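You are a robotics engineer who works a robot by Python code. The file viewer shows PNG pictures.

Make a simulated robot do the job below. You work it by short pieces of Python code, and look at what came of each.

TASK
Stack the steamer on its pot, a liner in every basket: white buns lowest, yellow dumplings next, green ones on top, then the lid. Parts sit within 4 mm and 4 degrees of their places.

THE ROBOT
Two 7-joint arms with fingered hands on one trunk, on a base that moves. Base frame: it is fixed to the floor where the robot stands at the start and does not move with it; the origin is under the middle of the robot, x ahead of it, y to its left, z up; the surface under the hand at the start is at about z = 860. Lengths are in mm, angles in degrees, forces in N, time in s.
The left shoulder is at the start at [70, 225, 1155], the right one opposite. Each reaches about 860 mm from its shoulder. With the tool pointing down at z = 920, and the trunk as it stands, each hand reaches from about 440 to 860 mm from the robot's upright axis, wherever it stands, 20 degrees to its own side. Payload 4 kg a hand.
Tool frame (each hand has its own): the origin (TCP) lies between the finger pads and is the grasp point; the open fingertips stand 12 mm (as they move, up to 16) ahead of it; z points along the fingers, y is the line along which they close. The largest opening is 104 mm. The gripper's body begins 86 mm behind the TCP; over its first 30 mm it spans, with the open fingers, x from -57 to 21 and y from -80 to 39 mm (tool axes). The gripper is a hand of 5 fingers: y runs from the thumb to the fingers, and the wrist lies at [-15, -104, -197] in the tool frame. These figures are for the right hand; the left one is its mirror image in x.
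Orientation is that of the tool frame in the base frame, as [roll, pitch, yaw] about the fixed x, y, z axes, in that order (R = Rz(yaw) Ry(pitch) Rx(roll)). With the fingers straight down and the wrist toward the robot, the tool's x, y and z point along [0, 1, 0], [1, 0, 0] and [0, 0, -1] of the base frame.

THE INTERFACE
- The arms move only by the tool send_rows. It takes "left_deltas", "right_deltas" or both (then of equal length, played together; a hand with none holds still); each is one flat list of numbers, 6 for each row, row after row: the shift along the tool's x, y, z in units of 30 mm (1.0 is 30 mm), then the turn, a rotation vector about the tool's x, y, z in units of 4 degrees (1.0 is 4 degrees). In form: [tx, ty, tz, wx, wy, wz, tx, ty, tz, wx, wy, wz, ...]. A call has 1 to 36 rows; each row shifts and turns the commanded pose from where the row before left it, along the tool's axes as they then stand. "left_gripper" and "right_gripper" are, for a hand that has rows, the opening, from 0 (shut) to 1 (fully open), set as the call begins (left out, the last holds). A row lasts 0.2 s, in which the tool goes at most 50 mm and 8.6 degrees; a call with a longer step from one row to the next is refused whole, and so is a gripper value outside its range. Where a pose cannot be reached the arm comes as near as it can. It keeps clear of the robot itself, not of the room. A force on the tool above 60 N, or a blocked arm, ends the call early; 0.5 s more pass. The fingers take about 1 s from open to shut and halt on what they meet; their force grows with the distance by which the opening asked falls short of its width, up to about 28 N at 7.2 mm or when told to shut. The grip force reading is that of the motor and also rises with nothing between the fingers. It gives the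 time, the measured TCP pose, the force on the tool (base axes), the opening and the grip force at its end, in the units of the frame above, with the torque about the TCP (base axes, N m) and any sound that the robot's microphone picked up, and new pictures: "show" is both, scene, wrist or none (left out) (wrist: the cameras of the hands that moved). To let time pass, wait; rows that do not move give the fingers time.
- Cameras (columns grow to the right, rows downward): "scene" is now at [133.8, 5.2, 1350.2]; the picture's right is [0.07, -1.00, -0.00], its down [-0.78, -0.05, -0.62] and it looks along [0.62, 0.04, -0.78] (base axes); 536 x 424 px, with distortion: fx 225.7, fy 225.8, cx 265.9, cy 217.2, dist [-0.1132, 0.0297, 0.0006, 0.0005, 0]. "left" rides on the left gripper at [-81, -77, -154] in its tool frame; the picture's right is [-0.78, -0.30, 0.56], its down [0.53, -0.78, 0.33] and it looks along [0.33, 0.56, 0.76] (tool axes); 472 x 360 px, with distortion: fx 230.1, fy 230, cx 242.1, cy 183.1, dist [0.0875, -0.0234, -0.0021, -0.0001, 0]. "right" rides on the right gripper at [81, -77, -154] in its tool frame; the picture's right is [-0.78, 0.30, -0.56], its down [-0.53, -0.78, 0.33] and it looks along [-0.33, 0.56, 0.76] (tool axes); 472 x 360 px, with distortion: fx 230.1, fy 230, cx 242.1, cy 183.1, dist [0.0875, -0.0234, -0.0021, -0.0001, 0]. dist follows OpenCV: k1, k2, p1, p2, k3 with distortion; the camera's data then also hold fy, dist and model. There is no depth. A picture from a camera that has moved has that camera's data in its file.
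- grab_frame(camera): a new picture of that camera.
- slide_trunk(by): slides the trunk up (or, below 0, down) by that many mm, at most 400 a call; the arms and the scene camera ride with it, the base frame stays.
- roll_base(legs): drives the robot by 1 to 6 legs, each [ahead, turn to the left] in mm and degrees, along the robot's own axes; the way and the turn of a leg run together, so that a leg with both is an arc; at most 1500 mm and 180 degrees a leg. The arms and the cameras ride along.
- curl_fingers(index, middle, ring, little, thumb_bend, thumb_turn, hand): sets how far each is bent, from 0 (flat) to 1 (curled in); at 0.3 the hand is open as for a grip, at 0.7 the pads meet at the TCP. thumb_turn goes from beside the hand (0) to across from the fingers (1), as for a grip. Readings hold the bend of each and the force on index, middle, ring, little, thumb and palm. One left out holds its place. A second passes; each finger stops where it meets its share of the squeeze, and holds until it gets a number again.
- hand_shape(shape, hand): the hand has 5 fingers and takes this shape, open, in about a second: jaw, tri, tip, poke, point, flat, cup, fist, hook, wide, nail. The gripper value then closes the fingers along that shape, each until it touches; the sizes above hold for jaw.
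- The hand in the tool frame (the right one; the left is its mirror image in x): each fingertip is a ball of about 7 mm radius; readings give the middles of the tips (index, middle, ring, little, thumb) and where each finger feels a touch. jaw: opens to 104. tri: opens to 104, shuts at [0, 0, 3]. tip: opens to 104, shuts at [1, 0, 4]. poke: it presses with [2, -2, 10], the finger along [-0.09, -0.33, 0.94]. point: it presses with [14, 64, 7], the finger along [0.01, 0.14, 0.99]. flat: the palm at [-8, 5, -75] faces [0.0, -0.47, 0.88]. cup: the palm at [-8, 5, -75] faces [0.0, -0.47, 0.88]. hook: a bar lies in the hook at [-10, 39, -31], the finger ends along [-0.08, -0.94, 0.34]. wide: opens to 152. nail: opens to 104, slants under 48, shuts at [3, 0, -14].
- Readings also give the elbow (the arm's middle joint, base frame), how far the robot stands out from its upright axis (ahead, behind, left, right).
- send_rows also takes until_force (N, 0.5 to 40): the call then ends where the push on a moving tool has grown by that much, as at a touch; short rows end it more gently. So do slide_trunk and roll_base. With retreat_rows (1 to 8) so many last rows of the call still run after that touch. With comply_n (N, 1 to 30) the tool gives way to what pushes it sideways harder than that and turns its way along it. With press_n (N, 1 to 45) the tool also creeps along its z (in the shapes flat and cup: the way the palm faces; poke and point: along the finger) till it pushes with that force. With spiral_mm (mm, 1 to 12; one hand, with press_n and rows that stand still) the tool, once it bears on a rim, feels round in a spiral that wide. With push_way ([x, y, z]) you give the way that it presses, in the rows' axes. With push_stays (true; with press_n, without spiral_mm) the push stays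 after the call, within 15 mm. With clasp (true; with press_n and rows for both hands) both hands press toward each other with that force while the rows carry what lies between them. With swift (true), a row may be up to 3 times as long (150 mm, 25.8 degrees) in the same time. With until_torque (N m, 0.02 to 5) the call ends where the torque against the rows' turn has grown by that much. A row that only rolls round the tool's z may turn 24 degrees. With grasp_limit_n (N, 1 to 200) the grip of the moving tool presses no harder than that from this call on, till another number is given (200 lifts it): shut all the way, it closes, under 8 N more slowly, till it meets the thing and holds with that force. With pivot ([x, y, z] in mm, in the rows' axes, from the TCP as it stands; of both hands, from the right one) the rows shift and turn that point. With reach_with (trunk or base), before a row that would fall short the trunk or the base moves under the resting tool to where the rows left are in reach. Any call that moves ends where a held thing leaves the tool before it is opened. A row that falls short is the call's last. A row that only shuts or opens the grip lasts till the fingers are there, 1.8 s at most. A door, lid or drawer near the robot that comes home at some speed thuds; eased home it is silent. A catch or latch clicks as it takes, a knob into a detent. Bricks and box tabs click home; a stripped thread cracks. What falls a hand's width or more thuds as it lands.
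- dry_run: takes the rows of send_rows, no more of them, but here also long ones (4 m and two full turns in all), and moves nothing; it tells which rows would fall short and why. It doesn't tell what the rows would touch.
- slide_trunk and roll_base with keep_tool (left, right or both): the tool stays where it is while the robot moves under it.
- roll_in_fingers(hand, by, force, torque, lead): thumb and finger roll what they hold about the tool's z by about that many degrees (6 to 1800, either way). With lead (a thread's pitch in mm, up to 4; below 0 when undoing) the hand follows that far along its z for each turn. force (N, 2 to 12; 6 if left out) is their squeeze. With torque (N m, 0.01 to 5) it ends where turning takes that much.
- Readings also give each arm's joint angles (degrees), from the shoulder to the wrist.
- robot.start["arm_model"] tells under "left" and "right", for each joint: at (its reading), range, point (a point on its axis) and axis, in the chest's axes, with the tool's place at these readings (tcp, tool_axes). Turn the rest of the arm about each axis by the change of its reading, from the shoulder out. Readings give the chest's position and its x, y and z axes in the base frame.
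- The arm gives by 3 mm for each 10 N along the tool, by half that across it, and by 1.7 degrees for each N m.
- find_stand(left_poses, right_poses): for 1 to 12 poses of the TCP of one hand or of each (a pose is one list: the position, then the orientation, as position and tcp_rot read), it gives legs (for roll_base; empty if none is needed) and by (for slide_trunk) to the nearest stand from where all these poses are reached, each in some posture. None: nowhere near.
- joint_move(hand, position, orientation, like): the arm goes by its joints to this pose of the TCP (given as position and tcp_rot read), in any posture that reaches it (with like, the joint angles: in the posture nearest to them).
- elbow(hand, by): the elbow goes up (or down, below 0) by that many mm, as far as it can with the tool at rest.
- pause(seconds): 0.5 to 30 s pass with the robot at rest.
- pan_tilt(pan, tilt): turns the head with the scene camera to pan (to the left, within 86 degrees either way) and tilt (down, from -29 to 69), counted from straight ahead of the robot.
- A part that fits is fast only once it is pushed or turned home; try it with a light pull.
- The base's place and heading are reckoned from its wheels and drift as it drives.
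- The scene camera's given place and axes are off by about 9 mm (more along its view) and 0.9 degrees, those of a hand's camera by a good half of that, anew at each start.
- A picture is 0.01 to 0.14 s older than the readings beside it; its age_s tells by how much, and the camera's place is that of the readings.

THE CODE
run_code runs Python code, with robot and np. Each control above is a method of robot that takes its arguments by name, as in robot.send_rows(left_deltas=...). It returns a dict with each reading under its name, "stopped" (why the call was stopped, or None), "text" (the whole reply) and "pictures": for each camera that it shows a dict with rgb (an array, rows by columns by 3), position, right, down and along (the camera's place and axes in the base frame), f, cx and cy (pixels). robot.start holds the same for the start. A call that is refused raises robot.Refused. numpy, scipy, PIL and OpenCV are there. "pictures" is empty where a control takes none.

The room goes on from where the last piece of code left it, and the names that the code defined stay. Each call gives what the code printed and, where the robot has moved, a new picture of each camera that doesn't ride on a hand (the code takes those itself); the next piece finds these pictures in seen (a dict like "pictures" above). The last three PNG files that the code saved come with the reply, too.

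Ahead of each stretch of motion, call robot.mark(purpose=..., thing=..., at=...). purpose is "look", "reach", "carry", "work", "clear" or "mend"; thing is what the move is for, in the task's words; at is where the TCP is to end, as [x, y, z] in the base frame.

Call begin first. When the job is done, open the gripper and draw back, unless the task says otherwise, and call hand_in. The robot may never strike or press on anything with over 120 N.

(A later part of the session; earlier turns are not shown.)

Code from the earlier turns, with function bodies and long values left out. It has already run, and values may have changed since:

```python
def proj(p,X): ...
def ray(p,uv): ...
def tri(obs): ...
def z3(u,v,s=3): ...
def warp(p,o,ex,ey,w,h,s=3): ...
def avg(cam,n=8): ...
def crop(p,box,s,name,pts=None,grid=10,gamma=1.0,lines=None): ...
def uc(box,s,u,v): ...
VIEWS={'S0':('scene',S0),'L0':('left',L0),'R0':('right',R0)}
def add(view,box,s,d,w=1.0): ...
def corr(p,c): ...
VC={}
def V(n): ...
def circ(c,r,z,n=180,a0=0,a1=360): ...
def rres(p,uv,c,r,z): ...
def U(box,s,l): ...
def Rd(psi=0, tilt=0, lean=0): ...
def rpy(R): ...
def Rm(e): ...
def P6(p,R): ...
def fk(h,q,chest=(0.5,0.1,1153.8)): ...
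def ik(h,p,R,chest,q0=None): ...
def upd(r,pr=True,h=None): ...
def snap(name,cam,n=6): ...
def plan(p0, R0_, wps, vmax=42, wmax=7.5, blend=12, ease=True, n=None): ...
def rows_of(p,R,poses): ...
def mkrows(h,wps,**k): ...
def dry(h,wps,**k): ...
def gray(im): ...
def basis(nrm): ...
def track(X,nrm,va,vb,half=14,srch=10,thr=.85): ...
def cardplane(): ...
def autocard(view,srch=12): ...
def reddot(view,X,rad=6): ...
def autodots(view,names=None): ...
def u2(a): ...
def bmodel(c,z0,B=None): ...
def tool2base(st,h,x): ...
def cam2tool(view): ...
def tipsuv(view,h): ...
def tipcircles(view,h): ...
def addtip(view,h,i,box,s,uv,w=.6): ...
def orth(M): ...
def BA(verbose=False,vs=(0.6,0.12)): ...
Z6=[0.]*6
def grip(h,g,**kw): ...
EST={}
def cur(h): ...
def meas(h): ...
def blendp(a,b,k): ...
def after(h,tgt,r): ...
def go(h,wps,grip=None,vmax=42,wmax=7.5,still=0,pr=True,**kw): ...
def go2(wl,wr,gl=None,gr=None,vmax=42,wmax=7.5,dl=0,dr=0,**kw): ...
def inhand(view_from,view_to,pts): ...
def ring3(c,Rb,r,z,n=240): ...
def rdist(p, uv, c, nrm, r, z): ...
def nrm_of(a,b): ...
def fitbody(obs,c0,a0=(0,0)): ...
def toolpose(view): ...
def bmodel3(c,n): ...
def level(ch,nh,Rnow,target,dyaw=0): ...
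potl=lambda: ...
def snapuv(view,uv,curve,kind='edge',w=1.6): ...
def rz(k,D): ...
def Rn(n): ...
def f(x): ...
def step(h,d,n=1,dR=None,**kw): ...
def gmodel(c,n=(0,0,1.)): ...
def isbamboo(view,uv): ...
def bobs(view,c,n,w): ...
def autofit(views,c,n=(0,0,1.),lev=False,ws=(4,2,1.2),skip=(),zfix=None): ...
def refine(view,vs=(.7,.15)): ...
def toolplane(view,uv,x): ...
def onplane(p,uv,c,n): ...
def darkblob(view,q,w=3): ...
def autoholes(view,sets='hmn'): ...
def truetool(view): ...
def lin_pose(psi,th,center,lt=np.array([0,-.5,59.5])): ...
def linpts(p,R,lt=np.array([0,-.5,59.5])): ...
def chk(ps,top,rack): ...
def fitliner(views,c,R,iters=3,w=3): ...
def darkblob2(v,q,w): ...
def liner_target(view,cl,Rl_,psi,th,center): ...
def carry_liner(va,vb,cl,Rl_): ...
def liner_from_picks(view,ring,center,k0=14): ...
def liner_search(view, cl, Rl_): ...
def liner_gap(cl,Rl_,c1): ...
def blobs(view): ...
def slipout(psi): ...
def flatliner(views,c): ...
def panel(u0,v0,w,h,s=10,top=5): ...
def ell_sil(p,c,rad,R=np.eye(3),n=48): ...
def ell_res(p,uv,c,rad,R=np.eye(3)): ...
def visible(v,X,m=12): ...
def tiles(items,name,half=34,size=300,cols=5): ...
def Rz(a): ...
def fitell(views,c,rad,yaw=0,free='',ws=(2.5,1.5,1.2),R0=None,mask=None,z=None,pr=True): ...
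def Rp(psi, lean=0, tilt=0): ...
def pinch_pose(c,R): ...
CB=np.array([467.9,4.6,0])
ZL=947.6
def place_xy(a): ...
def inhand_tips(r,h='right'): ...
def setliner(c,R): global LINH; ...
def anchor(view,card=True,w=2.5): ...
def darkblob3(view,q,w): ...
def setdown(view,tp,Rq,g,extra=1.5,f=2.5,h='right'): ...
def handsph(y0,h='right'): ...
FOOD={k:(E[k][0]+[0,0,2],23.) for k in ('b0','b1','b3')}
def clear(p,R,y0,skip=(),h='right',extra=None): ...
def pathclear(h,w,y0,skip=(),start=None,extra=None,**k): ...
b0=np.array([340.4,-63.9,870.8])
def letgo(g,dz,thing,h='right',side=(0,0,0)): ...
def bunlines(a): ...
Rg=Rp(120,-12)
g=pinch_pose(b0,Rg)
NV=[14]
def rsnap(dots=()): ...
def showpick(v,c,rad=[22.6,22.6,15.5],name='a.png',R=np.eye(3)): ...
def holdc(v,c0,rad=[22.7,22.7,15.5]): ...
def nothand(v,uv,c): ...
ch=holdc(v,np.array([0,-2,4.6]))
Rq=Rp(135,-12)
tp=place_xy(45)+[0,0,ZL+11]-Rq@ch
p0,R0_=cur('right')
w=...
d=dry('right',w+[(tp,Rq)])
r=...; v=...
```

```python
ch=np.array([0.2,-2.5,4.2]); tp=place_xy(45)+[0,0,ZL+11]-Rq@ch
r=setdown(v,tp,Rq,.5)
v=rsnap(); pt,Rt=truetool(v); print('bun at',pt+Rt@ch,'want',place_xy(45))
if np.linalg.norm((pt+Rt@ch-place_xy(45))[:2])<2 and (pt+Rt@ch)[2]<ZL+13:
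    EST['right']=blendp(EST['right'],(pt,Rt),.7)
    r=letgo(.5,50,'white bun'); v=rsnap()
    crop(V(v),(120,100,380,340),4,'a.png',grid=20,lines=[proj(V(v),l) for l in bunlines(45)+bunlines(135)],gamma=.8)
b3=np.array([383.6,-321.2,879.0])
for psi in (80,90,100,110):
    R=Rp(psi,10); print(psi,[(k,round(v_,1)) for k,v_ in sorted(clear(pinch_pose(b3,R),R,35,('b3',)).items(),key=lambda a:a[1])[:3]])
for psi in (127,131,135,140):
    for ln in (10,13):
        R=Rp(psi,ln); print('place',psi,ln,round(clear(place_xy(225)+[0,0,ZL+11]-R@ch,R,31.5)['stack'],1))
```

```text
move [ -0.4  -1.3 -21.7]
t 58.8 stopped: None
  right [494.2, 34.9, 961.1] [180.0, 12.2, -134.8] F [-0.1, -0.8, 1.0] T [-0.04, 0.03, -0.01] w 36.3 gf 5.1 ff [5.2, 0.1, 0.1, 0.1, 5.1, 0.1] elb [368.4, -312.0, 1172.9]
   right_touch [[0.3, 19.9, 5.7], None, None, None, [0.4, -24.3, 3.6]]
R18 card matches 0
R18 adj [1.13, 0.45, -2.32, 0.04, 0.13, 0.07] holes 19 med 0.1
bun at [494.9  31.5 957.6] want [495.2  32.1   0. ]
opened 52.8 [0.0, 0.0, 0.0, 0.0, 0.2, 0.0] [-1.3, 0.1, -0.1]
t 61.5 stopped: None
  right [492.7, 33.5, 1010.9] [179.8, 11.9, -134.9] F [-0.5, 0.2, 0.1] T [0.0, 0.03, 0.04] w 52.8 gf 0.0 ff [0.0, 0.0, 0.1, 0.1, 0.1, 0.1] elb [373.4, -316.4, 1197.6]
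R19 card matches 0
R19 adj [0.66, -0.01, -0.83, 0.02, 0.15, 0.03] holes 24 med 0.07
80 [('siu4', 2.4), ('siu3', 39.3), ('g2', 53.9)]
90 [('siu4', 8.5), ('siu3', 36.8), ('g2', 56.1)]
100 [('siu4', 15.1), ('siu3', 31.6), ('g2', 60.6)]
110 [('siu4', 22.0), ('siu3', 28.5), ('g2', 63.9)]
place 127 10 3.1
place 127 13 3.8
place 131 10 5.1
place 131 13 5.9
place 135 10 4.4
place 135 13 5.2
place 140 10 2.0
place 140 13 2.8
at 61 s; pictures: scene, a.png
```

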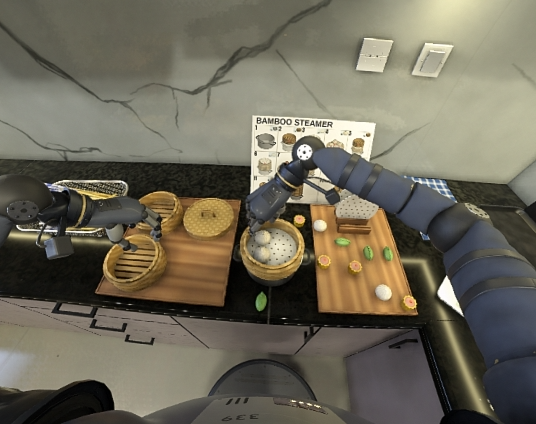

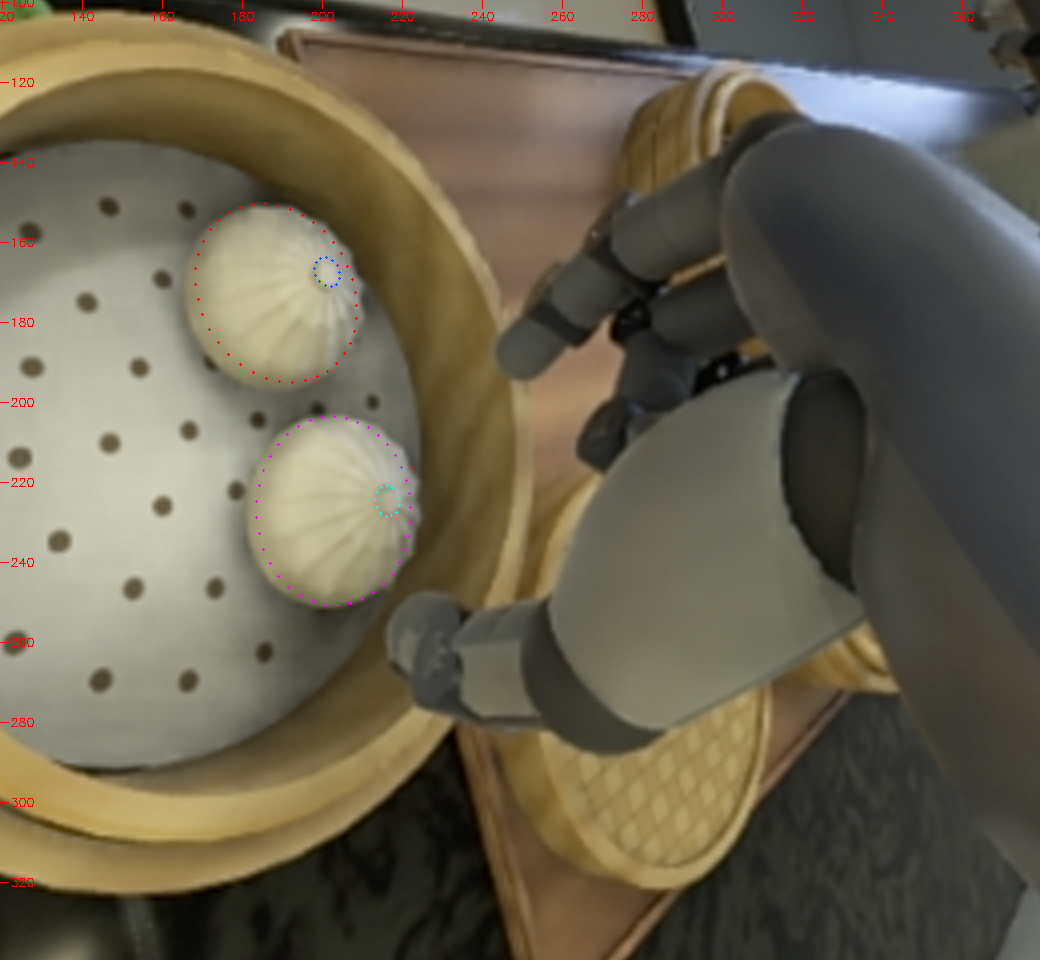

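```python
FOOD['p135']=(place_xy(135)+[0,0,ZL+9],22.6); FOOD['p45']=(place_xy(45)+[0,0,ZL+9],22.6)
def fetch(name,c,Rg,via,op=.57,lim=5,thing='white bun',y0=36):
    g=pinch_pose(c,Rg); w=via+[(g+[0,0,45],Rg),(g,Rg,20)]
    pathclear('right',w,y0,(name,))
    d=robot.dry_run(right_deltas=mkrows('right',w))
    if 'every row is in reach' not in d['text']: print(d['text']); return None
    robot.mark(purpose='reach',thing=thing,at=g.tolist())
    r=go('right',w,grip=op)
    if r['stopped'] is None and np.linalg.norm(r['right_ft_force'])<2.4 and max(r['right_finger forces'])<.6:
        r=grip('right',0.0,grasp_limit_n=lim); return r
    print('not closed')
def carry(name,via,tp,Rq,thing='white bun',y0=27,hov=24,ex=[[0,-2,3,22]]):
    p0,R0_=cur('right'); w=[(p0+[0,0,45],None,25)]+via+[(tp+[0,0,66],Rq),(tp+[0,0,hov],Rq,25)]
    FOOD.pop(name,None); pathclear('right',w,y0,extra=ex)
    d=robot.dry_run(right_deltas=mkrows('right',w+[(tp,Rq)]))
    if 'every row is in reach' not in d['text']: print(d['text']); return None
    robot.mark(purpose='carry',thing=thing,at=tp.tolist())
    return go('right',w)
EST['right']=blendp(EST['right'],truetool(v),.6)
r=fetch('b3',b3,Rp(105,10),[(np.array([470,-60,1030.]),Rp(128,-5)),(np.array([410,-230,1010.]),Rp(112,5))])
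if r:
    v=rsnap(); showpick(v,b3,name='b.png'); ch=np.array([0.2,-2.5,4.4]); print(holdc(v,ch))
    Rq=Rp(132,10); tp=place_xy(225)+[0,0,ZL+11]-Rq@ch
    if 33<r['right_width']<43:
        r=carry('b3',[(np.array([400,-240,1000.]),Rp(112,10)),(np.array([425,-110,1032.]),Rp(125,10))],tp,Rq)
        v=rsnap(); pt,Rt=truetool(v); print(pt,tp,holdc(v,ch))
        crop(V(v),(120,100,380,340),5,'a.png',grid=20,lines=[proj(V(v),l) for l in [ell_sil(V(v),pt+Rt@ch,[22.8,22.8,15.5]),circ(CB,70.8,984)]+bunlines(135)],gamma=.8)
```

```text
14 rows; nearest [('siu4', (18.2, 13)), ('stack', (24.2, 0)), ('siu3', (29.7, 13)), ('p135', (30.8, 1))]
t 64.6 stopped: None
  right [386.4, -321.0, 880.3] [-179.9, -9.9, -164.6] F [-0.3, -0.7, 0.9] T [0.04, 0.0, 0.02] w 58.7 gf 0.0 ff [0.1, 0.0, 0.0, 0.1, 0.0, 0.0] elb [199.6, -517.3, 1200.8]
t 65.9 stopped: None
  right [387.5, -320.6, 882.2] [-179.9, -9.8, -164.6] F [0.6, 0.0, 0.5] T [-0.02, 0.02, -0.03] w 40.0 gf 4.6 ff [3.5, 0.0, 0.1, 0.1, 3.5, 0.1] elb [199.0, -518.3, 1198.1]
   right_touch [[0.2, 21.0, 3.8], None, None, None, [0.5, -23.0, 4.5]]
   tips [[0.1, 26.6, 3.7], [-8.7, -2.2, -49.6], [-25.4, -7.3, -58.3], [-35.7, -8.6, -63.9], [0.1, -29.8, 2.6]]
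R20 card matches 0
['R20'] c [ 383.7 -323.1  876.9] rad [22.7 22.7 15.5] yaw 0.0 med 0.2 31
[ 2.6 -1.   4.7]
13 rows; nearest [('stack', (10.6, 12)), ('p135', (16.0, 12)), ('siu4', (21.6, 0)), ('siu3', (31.0, 0))]
t 69.0 stopped: None
  right [440.9, -19.8, 988.1] [179.9, -10.1, -137.8] F [0.2, 0.0, -0.1] T [0.05, 0.01, 0.01] w 38.3 gf 5.4 ff [4.1, 0.0, 0.0, 0.1, 4.0, 0.0] elb [371.2, -321.6, 1191.3]
   right_touch [[0.7, 20.9, 5.0], None, None, None, [0.8, -22.6, 5.0]]
R21 card matches 0
R21 adj [-0.09, -0.26, 0.03, 0.04, 0.02, 0.15] holes 7 med 0.07
['R21'] c [438.4 -22.4 983.4] rad [22.7 22.7 15.5] yaw 0.0 med 0.15 31
[439.9 -19.5 987.6] [439.7 -20.4 962.9] [ 2.2 -1.2  4.7]
at 69 s; pictures: scene, b.png, a.png
```

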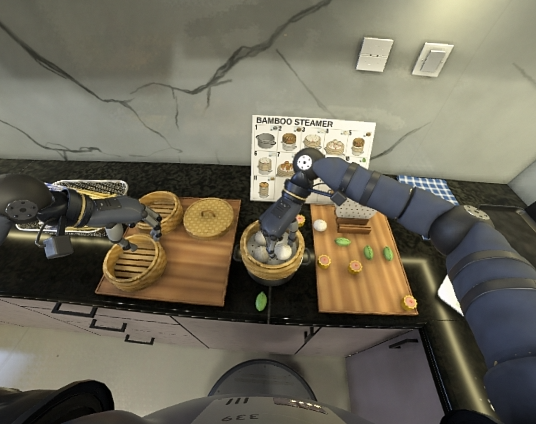

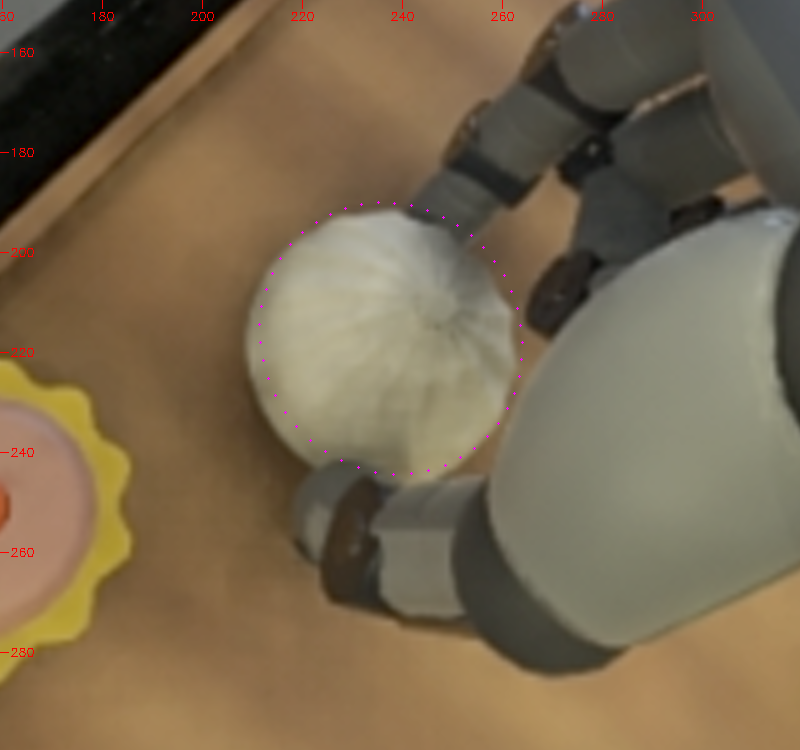

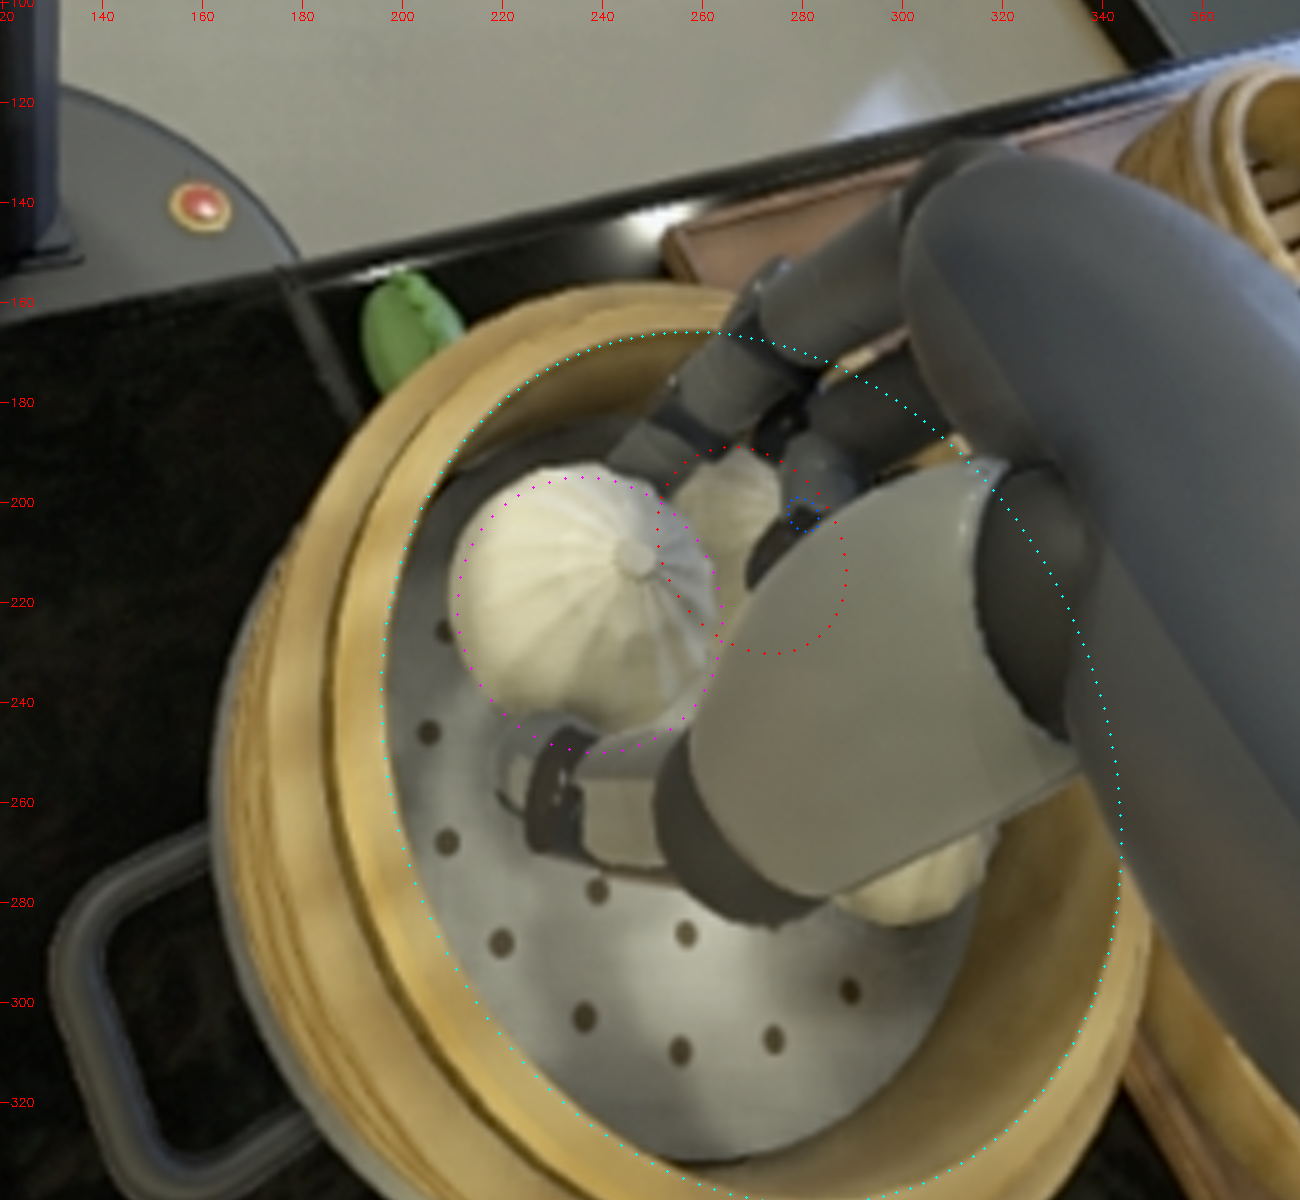

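```python
def finish(v,ch,a,Rq,zc,g=.5,thing='white bun',y0=31.5,lines=None,dz=50):
    tp=place_xy(a)+[0,0,zc]-Rq@ch
    print('room',[(k,round(v_,1)) for k,v_ in sorted(clear(tp,Rq,y0).items(),key=lambda a:a[1])[:3]])
    r=setdown(v,tp,Rq,g,extra=1.2)
    v=rsnap(); pt,Rt=truetool(v); c=pt+Rt@ch; print('at',c,'want',place_xy(a),zc)
    if np.linalg.norm((c-place_xy(a))[:2])<2 and c[2]<zc+2:
        EST['right']=blendp(EST['right'],(pt,Rt),.7)
        r=letgo(g,dz,thing); v=rsnap(); EST['right']=blendp(EST['right'],truetool(v),.6)
        crop(V(v),(100,100,380,350),4,'a.png',grid=20,lines=[proj(V(v),l) for l in sum([lines(b) for b in (45,135,225,315)],[])],gamma=.8)
    else: print('NOT RELEASED')
    return v
v=finish(v,np.array([1.8,-1.2,3.8]),225,Rq,ZL+11,lines=bunlines)
FOOD['p225']=(place_xy(225)+[0,0,ZL+9],22.6)
b1=np.array([610.3,-155.3,879.2])
for psi in (-15,-5,5,15,25):
    for ln in (-12,-16):
        R=Rp(psi,ln); print(psi,ln,[(k,round(v_,1)) for k,v_ in sorted(clear(pinch_pose(b1,R),R,35,('b1',)).items(),key=lambda a:a[1])[:3]])
```

```text
room [('p135', 5.3), ('stack', 5.4), ('p45', 21.5)]
move [  1.7  -0.8 -25.5]
t 70.7 stopped: None
  right [441.7, -18.8, 960.6] [-179.9, -9.7, -137.8] F [0.0, -1.6, 1.0] T [-0.04, 0.03, -0.03] w 38.1 gf 5.4 ff [4.5, 0.1, 0.0, 0.0, 4.5, 0.0] elb [370.9, -316.6, 1184.2]
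   right_touch [[0.0, 20.6, 5.0], None, None, None, [1.2, -23.4, 5.2]]
R22 card matches 0
R22 adj [-0.86, -0.1, -0.29, -0.05, -0.02, 0.14] holes 4 med 0.1
at [441.1 -22.9 957. ] want [440.6 -22.9   0. ] 958.6
opened 52.6 [0.1, 0.0, 0.0, 0.0, 0.1, 0.1] [-0.7, -0.6, 0.6]
t 73.4 stopped: None
  right [443.4, -20.4, 1010.7] [-179.9, -9.7, -137.8] F [0.0, 0.0, 0.0] T [0.02, 0.02, 0.02] w 52.6 gf 0.0 ff [0.1, 0.1, 0.0, 0.0, 0.0, 0.0] elb [373.3, -323.4, 1203.6]
R23 card matches 0
R23 adj [0.28, -0.07, -0.4, 0.01, 0.08, 0.04] holes 7 med 0.08
-15 -12 [('stack', 9.7), ('liner642', 13.1), ('rack', 38.9)]
-15 -16 [('stack', 2.5), ('liner642', 14.0), ('rack', 42.1)]
-5 -12 [('stack', 6.3), ('liner642', 8.6), ('rack', 42.1)]
-5 -16 [('stack', -1.8), ('liner642', 11.0), ('g1', 42.3)]
5 -12 [('stack', 6.3), ('liner642', 6.9), ('g1', 36.2)]
5 -16 [('stack', -1.8), ('liner642', 10.7), ('g1', 36.3)]
15 -12 [('stack', 6.3), ('liner642', 9.0), ('g1', 30.3)]
15 -16 [('stack', -1.8), ('liner642', 13.2), ('g1', 30.8)]
25 -12 [('stack', 7.3), ('liner642', 13.9), ('g1', 25.0)]
25 -16 [('stack', -1.8), ('liner642', 17.7), ('siu1', 23.5)]
at 73 s; pictures: scene, a.png
```

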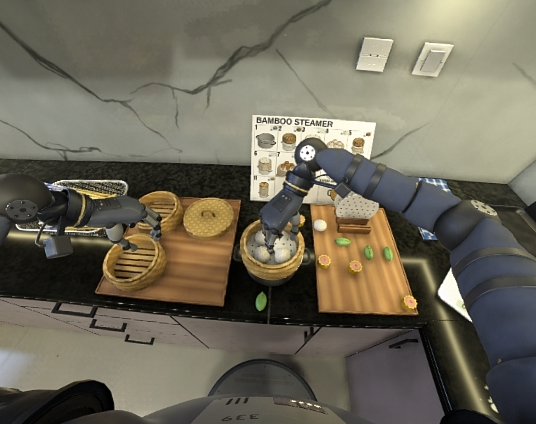

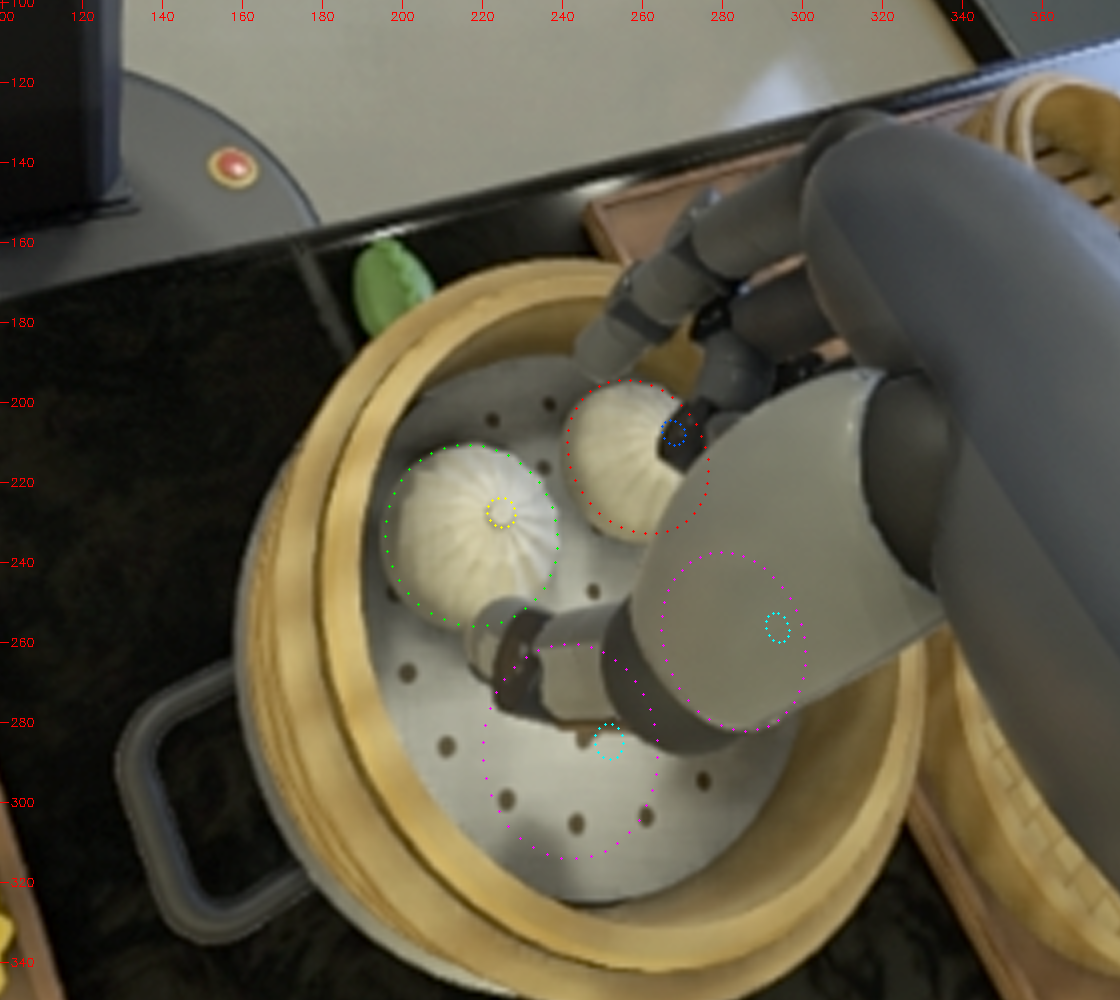

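```python
for psi in (-30,25,35,45,55,65):
    for ln in (-6,-9,-12):
        R=Rp(psi,ln); print(psi,ln,[(k,round(v_,1)) for k,v_ in sorted(clear(pinch_pose(b1,R),R,35,('b1',)).items(),key=lambda a:a[1])[:3]])
for psi in (41,45,48):
    for ln in (-6,-9):
        R=Rp(psi,ln); print('place',psi,ln,[(k,round(v_,1)) for k,v_ in sorted(clear(place_xy(315)+[0,0,ZL+11]-R@ch,R,31.5).items(),key=lambda a:a[1])[:3]])
```

```text
-30 -6 [('liner642', 13.4), ('liner682', 28.8), ('rack', 31.1)]
-30 -9 [('liner642', 13.8), ('liner682', 29.6), ('stack', 32.5)]
-30 -12 [('liner642', 14.6), ('liner682', 30.4), ('stack', 30.9)]
25 -6 [('liner642', 8.3), ('stack', 22.8), ('g1', 23.9)]
25 -9 [('liner642', 11.2), ('stack', 14.9), ('g1', 24.4)]
25 -12 [('stack', 7.3), ('liner642', 13.9), ('g1', 25.0)]
35 -6 [('liner642', 11.4), ('g1', 19.6), ('siu1', 19.7)]
35 -9 [('liner642', 14.1), ('siu1', 19.0), ('g1', 20.0)]
35 -12 [('stack', 16.0), ('liner642', 16.9), ('siu1', 18.2)]
45 -6 [('liner642', 12.7), ('siu1', 13.4), ('g1', 17.3)]
45 -9 [('siu1', 12.7), ('liner642', 15.5), ('g1', 17.5)]
45 -12 [('siu1', 12.1), ('g1', 17.5), ('liner642', 18.4)]
55 -6 [('siu1', 8.1), ('liner642', 13.1), ('g1', 17.2)]
55 -9 [('siu1', 7.6), ('g1', 16.9), ('liner642', 17.9)]
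55 -12 [('siu1', 7.1), ('g1', 16.6), ('rack', 18.8)]
65 -6 [('siu1', 4.6), ('liner642', 9.1), ('rack', 11.5)]
65 -9 [('siu1', 4.3), ('rack', 12.1), ('liner642', 15.1)]
65 -12 [('siu1', 4.0), ('rack', 12.8), ('g1', 18.3)]
place 41 -6 [('stack', 4.0), ('p225', 6.3), ('p45', 11.5)]
place 41 -9 [('stack', 4.6), ('p225', 5.8), ('p45', 11.0)]
place 45 -6 [('stack', 6.0), ('p225', 8.6), ('p45', 8.9)]
place 45 -9 [('stack', 6.7), ('p225', 8.1), ('p45', 8.4)]
place 48 -6 [('stack', 4.4), ('p45', 7.0), ('p225', 10.3)]
place 48 -9 [('stack', 5.3), ('p45', 6.5), ('p225', 9.8)]
at 73 s; pictures: none, as the robot has not moved
```

```python
Rg=Rp(40,-10); via=[(np.array([490,-65,1035.]),Rp(100,3)),(np.array([590,-140,1010.]),Rp(48,-8))]
pathclear('right',via+[(pinch_pose(b1,Rg)+[0,0,45],Rg),(pinch_pose(b1,Rg),Rg,20)],36,('b1',))
Rq=Rp(45,-10); ch=np.array([0.3,-2,4]); tp=place_xy(315)+[0,0,ZL+11]-Rq@ch
via2=[(np.array([600,-145,985.]),None),(np.array([550,-85,1032.]),Rq)]
pathclear('right',[(pinch_pose(b1,Rg)+[0,0,45],None,25)]+via2+[(tp+[0,0,66],Rq),(tp+[0,0,24],Rq,25)],27,('b1',),start=(pinch_pose(b1,Rg),Rg),extra=[[0,-2,3,22]]);
```

```text
17 rows; nearest [('siu1', (15.3, 16)), ('liner642', (16.1, 16)), ('g1', (17.6, 16)), ('stack', (20.8, 0))]
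11 rows; nearest [('stack', (10.0, 10)), ('liner642', (16.1, 0)), ('p45', (16.5, 10)), ('p225', (16.5, 10))]
at 73 s; pictures: none, as the robot has not moved
```

```python
r=fetch('b1',b1,Rg,via)
if r:
    v=rsnap(); showpick(v,b1,name='b.png'); ch=holdc(v,np.array([0.2,-2,4.])); print(ch,truetool(v)[0])
    ch[2]=4; tp=place_xy(315)+[0,0,ZL+11]-Rq@ch
    if 33<r['right_width']<43:
        r=carry('b1',via2,tp,Rq)
        v=rsnap(); pt,Rt=truetool(v); print(pt,tp,holdc(v,ch))
        crop(V(v),(120,100,380,340),5,'a.png',grid=20,lines=[proj(V(v),l) for l in [ell_sil(V(v),pt+Rt@ch,[22.8,22.8,15.5]),circ(CB,70.8,984)]+bunlines(135)+bunlines(45)+bunlines(225)],gamma=.8)
```

```text
17 rows; nearest [('siu1', (15.3, 16)), ('liner642', (16.1, 16)), ('g1', (17.6, 16)), ('stack', (20.8, 0))]
t 77.3 stopped: None
  right [609.5, -153.0, 884.1] [179.7, 9.6, 130.2] F [-0.1, 0.5, 3.5] T [0.07, -0.09, -0.01] w 57.8 gf 0.1 ff [3.2, 0.1, 0.1, 0.0, 0.0, 0.0] elb [309.4, -419.9, 1167.9]
   right_touch [[-1.1, 39.2, 11.0], None, None, None, None]
not closed
at 77 s; pictures: scene
```

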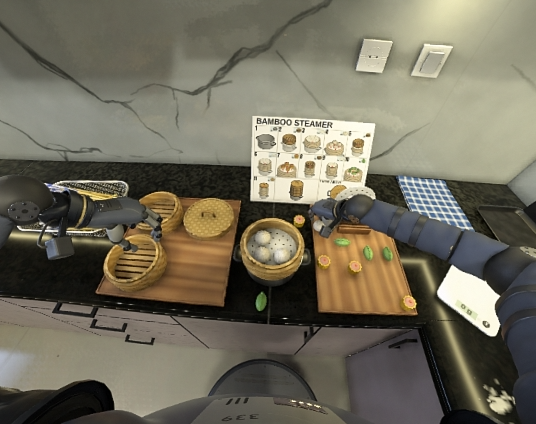

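```python
v=rsnap(); EST['right']=blendp(EST['right'],truetool(v),.7); d=pinch_pose(b1,Rg)+[0,0,1.3]-cur('right')[0]; print(d)
r=step('right',d,1,grip=0.0,grasp_limit_n=5,still=3); print(r['right_fingertips'])
v=rsnap(); showpick(v,b1,name='b.png'); ch=holdc(v,np.array([0.2,-2,4.5])); print(ch,truetool(v)[0])
ch[2]=4.5; tp=place_xy(315)+[0,0,ZL+11]-Rq@ch
if 33<r['right_width']<43 and r['right_finger forces'][4]>1.5:
    r=carry('b1',via2,tp,Rq)
    v=rsnap(); pt,Rt=truetool(v); print(pt,tp,holdc(v,ch))
    crop(V(v),(120,100,380,340),5,'a.png',grid=20,lines=[proj(V(v),l) for l in [ell_sil(V(v),pt+Rt@ch,[22.8,22.8,15.5]),circ(CB,70.8,984)]+bunlines(135)+bunlines(45)+bunlines(225)],gamma=.8)
```

```text
R24 card matches 9
R24 adj [0.33, -0.29, 0.03, 0.09, 0.04, 0.07] holes 0 med 0.07
[ 0.6 -1.4  0.5]
t 78.7 stopped: None
  right [610.0, -154.4, 884.3] [180.0, 9.7, 130.1] F [-0.8, 1.3, 2.9] T [0.06, -0.09, 0.11] w 49.4 gf 0.1 ff [3.4, 0.0, 0.0, 0.0, 0.1, 0.0] elb [309.4, -420.0, 1170.9]
   right_touch [[0.7, 39.2, 12.4], None, None, None, None]
[[-0.5, 35.5, 4.1], [-8.6, -4.4, -47.3], [-25.1, -7.1, -54.9], [-35.5, -7.6, -62.0], [0.3, -26.3, 2.8]]
R25 card matches 7
R25 adj [1.48, -0.06, -0.07, 0.03, 0.2, 0.12] holes 0 med 0.05
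['R25'] c [ 613.6 -154.9  878.9] rad [22.7 22.7 15.5] yaw 0.0 med 0.14 32
[-1.8  2.4  4.8] [ 610.1 -154.4  883.3]
at 79 s; pictures: scene, b.png
```

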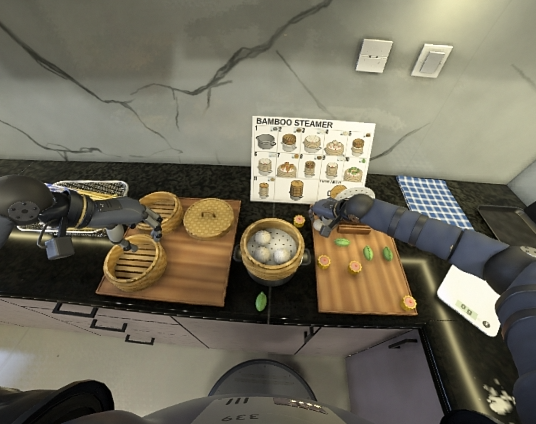

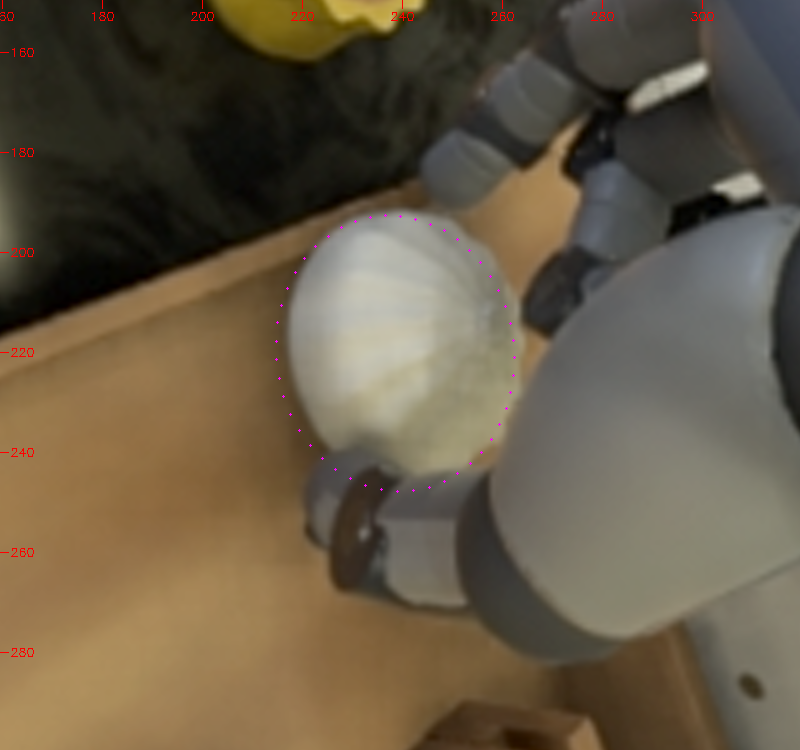

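```python
robot.mark(purpose='reach',thing='white bun',at=[611.5,-154.8,885])
r=step('right',[1.2,-0.6,2.0],1,still=4); print(r['right_fingertips'])
v=rsnap(); showpick(v,b1,name='b.png'); ch=holdc(v,np.array([0.2,-1,5.5])); print(ch,truetool(v)[0])
```

```text
t 80.3 stopped: None
  right [612.2, -156.6, 883.2] [-179.9, 9.7, 130.0] F [0.3, 0.8, 1.5] T [0.08, -0.05, -0.01] w 42.5 gf 4.8 ff [4.4, 0.0, 0.1, 0.0, 2.5, 0.1] elb [308.1, -417.6, 1171.0]
   right_touch [[1.0, 34.9, 8.4], None, None, None, [-0.4, -11.2, 4.0]]
[[-0.5, 35.5, 4.1], [-8.2, -3.0, -51.4], [-25.2, -7.1, -57.9], [-35.9, -7.3, -65.1], [0.7, -17.2, 2.2]]
R26 card matches 8
R26 adj [0.47, -0.19, -0.26, 0.07, 0.12, 0.05] holes 0 med 0.07
['R26'] c [ 615.5 -157.8  878.9] rad [22.7 22.7 15.5] yaw 0.0 med 0.33 28
[-2.7  1.6  6.1] [ 611.9 -155.9  884.4]
at 80 s; pictures: scene, b.png
```

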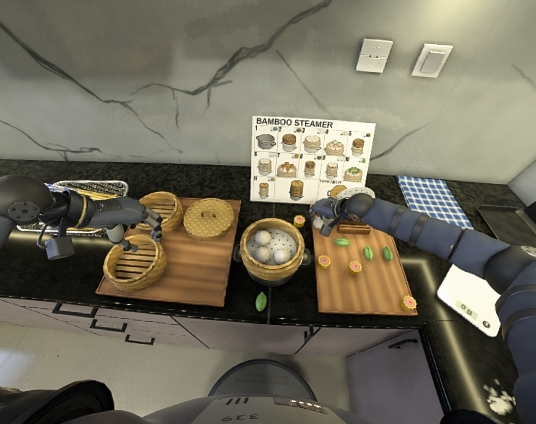

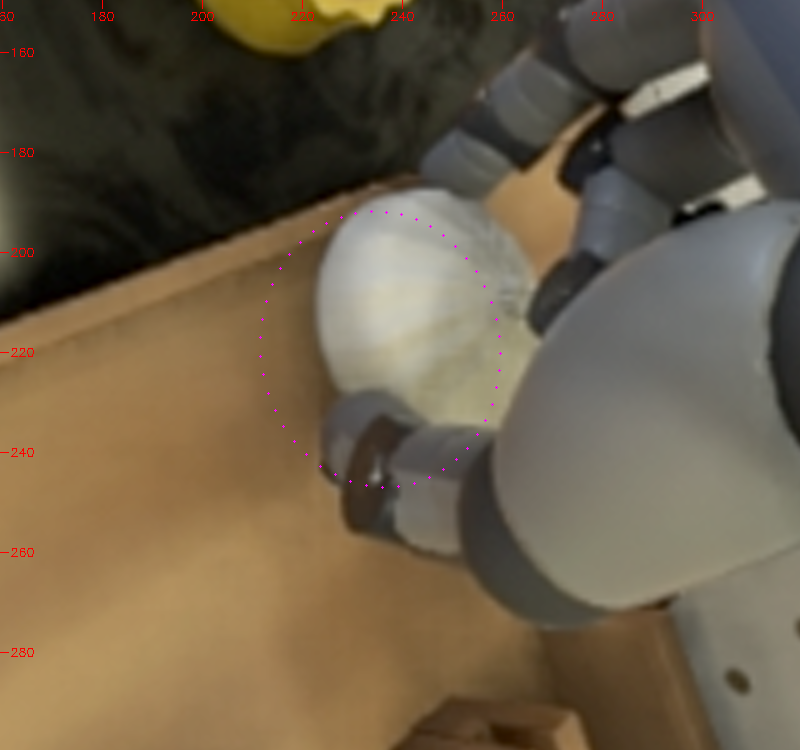

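```python
robot.mark(purpose='mend',thing='white bun',at=[617,-155,885])
EST['right']=blendp(EST['right'],truetool(v),.7)
Rg=Rp(36,-10,4); p0,R0_=cur('right')
r=step('right',[3,-1,3],2,dR=Rg@R0_.T,grip=.57,still=1); print(r['right_fingertips'])
v=rsnap(); pt,Rt=truetool(v); snap('S16','scene'); anchor('S16')
c,_,_,_=fitell([v],np.array([619,-155,879.3]),[22.7,22.7,15.5],z=(879.3,.3),mask=nothand,ws=(5,3,1.5,1.2)); print(pt,Rt.T@(c-pt))
showpick(v,c,name='b.png')
```

```text
t 81.4 stopped: None
  right [614.1, -158.0, 887.1] [175.9, 9.9, 125.3] F [-0.5, -0.8, -0.6] T [-0.01, 0.02, -0.01] w 60.6 gf 0.0 ff [0.0, 0.1, 0.0, 0.1, 0.0, 0.0] elb [297.2, -425.8, 1160.8]
[[0.1, 40.3, 4.1], [-8.8, -3.7, -48.6], [-24.8, -8.1, -56.9], [-36.0, -9.7, -62.2], [0.7, -36.0, 3.9]]
R27 card matches 9
R27 adj [0.52, -0.16, -0.34, 0.07, 0.14, 0.08] holes 0 med 0.07
S16 card matches 58
S16 adj [0.0, -0.01, -0.05, 0.01, 0.02, 0.01] holes 0 med 0.04
['R27'] c [ 624.4 -156.6  879.3] rad [22.7 22.7 15.5] yaw 0.0 med 0.25 35
[ 614.1 -157.9  887.5] [-3.4  8.5  9.5]
at 81 s; pictures: scene, b.png
```

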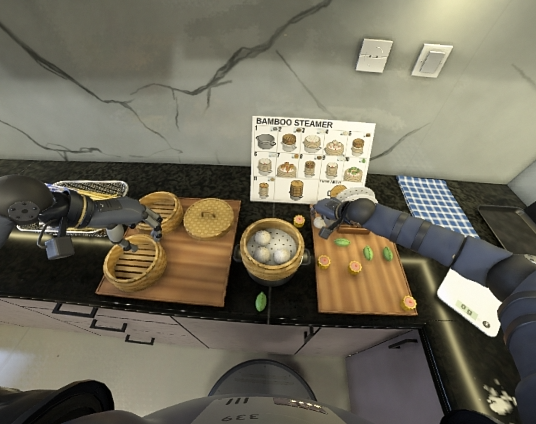

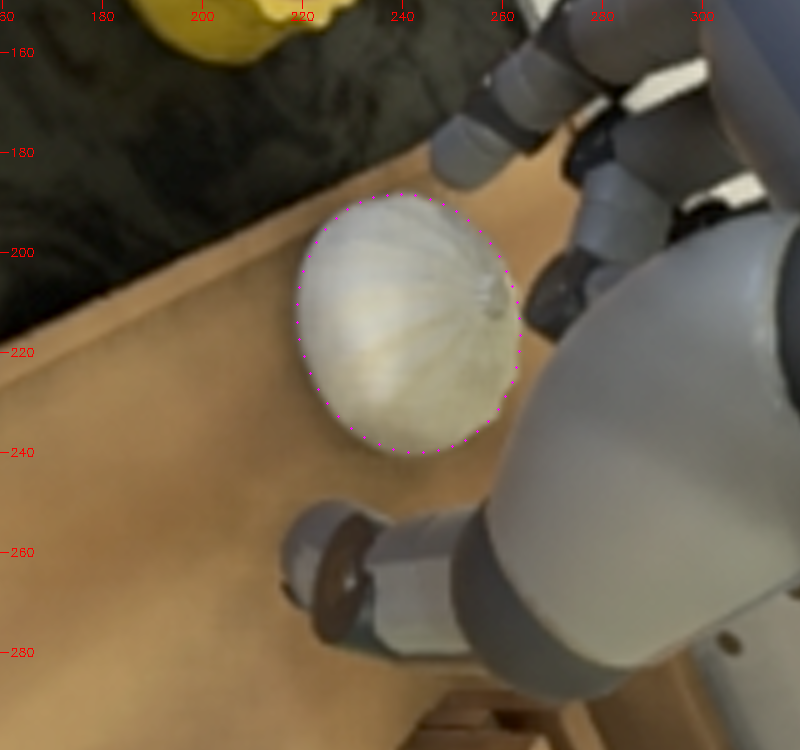

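```python
b1=np.array([624.2,-156.6,880.6]); Rg=Rp(35,-12,4); g=pinch_pose(b1,Rg)-Rg[:,1]*0.8
cl_=sorted(clear(g,Rg,37,('b1',)).items(),key=lambda a:a[1])[:3]; print(g,cl_, g+Rg@[0,43,11.5], g+Rg@[0,-40,11.5])
if cl_[0][1]>5:
    EST['right']=blendp(EST['right'],truetool(v),.8)
    r=go('right',[(g,Rg)],vmax=10)
    if max(r['right_finger forces'])<.6: r=grip('right',0.0,grasp_limit_n=5)
    v=rsnap(); showpick(v,b1-[0,0,1.3],name='b.png'); ch=holdc(v,np.array([0.2,-1,4.8])); print(ch,truetool(v)[0])
```

```text
[ 623.2 -157.   883.9] [('liner642', 9.533281425342608), ('stack', 18.589669566386114), ('g1', 21.57472100633185)] [ 660.4 -133.9  875.6] [ 592.6 -181.4  869.9]
t 82.3 stopped: None
  right [623.7, -158.2, 882.4] [176.3, 11.9, 124.6] F [0.1, 0.1, 0.4] T [-0.04, 0.01, -0.04] w 60.0 gf 0.0 ff [0.0, 0.1, 0.0, 0.1, 0.0, 0.0] elb [303.3, -419.8, 1153.1]
t 83.6 stopped: None
  right [623.6, -158.0, 882.9] [176.2, 11.9, 124.6] F [-0.3, 0.0, 0.4] T [0.03, 0.0, 0.01] w 38.7 gf 5.1 ff [3.7, 0.0, 0.1, 0.0, 3.5, 0.0] elb [305.5, -420.7, 1159.0]
   right_touch [[0.1, 20.3, 5.0], None, None, None, [0.6, -24.3, 5.1]]
   tips [[-0.3, 24.9, 3.7], [-9.0, -4.1, -48.5], [-24.9, -6.5, -57.0], [-35.5, -7.8, -63.0], [0.6, -28.8, 2.7]]
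R28 card matches 9
R28 adj [0.56, -0.08, -0.66, 0.08, 0.16, 0.03] holes 0 med 0.12
['R28'] c [ 623.1 -158.4  878.8] rad [22.7 22.7 15.5] yaw 0.0 med 0.14 29
[ 0.7 -1.2  4.6] [ 623.7 -157.7  883.5]
at 84 s; pictures: scene, b.png
```

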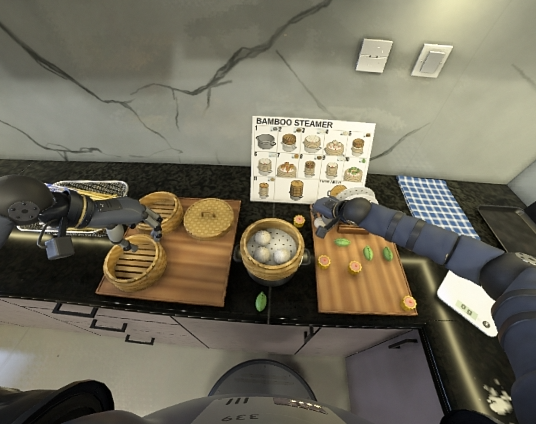

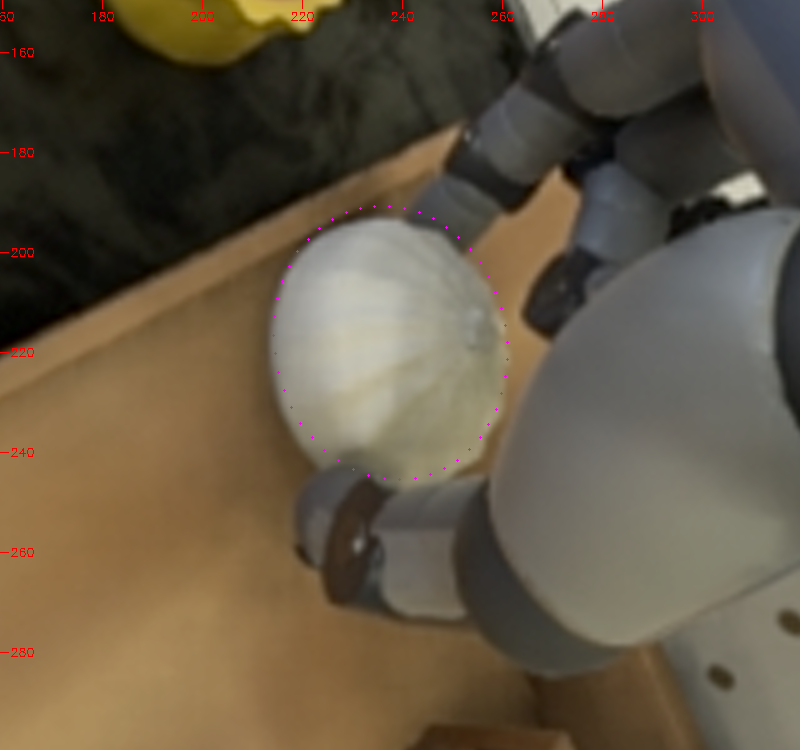

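```python
EST['right']=blendp(EST['right'],truetool(v),.6)
ch=np.array([0.6,-1.4,4.4]); Rq=Rp(46,-12,3); tp=place_xy(315)+[0,0,ZL+11]-Rq@ch
print([(k,round(v_,1)) for k,v_ in sorted(clear(tp,Rq,31.5).items(),key=lambda a:a[1])[:3]])
r=carry('b1',[(np.array([608,-143,990.]),None),(np.array([550,-85,1032.]),Rq)],tp,Rq)
v=rsnap(); pt,Rt=truetool(v); print(pt,tp,holdc(v,ch))
crop(V(v),(120,100,380,340),5,'a.png',grid=20,lines=[proj(V(v),l) for l in [ell_sil(V(v),pt+Rt@ch,[22.8,22.8,15.5]),circ(CB,70.8,984)]+bunlines(135)+bunlines(45)+bunlines(225)],gamma=.8)
```

```text
[('stack', 5.0), ('p225', 8.0), ('p45', 8.3)]
11 rows; nearest [('liner642', (9.0, 0)), ('stack', (9.8, 10)), ('p225', (16.4, 10)), ('p45', (17.3, 10))]
t 86.3 stopped: None
  right [497.0, -20.6, 986.9] [176.9, 11.9, 135.5] F [-0.2, 0.6, 0.0] T [0.0, 0.02, 0.02] w 38.0 gf 5.5 ff [4.9, 0.0, 0.0, 0.0, 4.8, 0.0] elb [340.3, -387.8, 1182.0]
   right_touch [[-0.1, 20.1, 4.8], None, None, None, [1.2, -23.3, 4.8]]
R29 card matches 7
R29 adj [0.75, 0.14, 0.05, -0.01, 0.16, 0.17] holes 0 med 0.06
['R29'] c [494.9 -20.6 982. ] rad [22.7 22.7 15.5] yaw 0.0 med 0.2 29
[495.5 -20.  986.5] [495.9 -21.6 963.1] [ 1.  -1.1  4.3]
at 86 s; pictures: scene, a.png
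```

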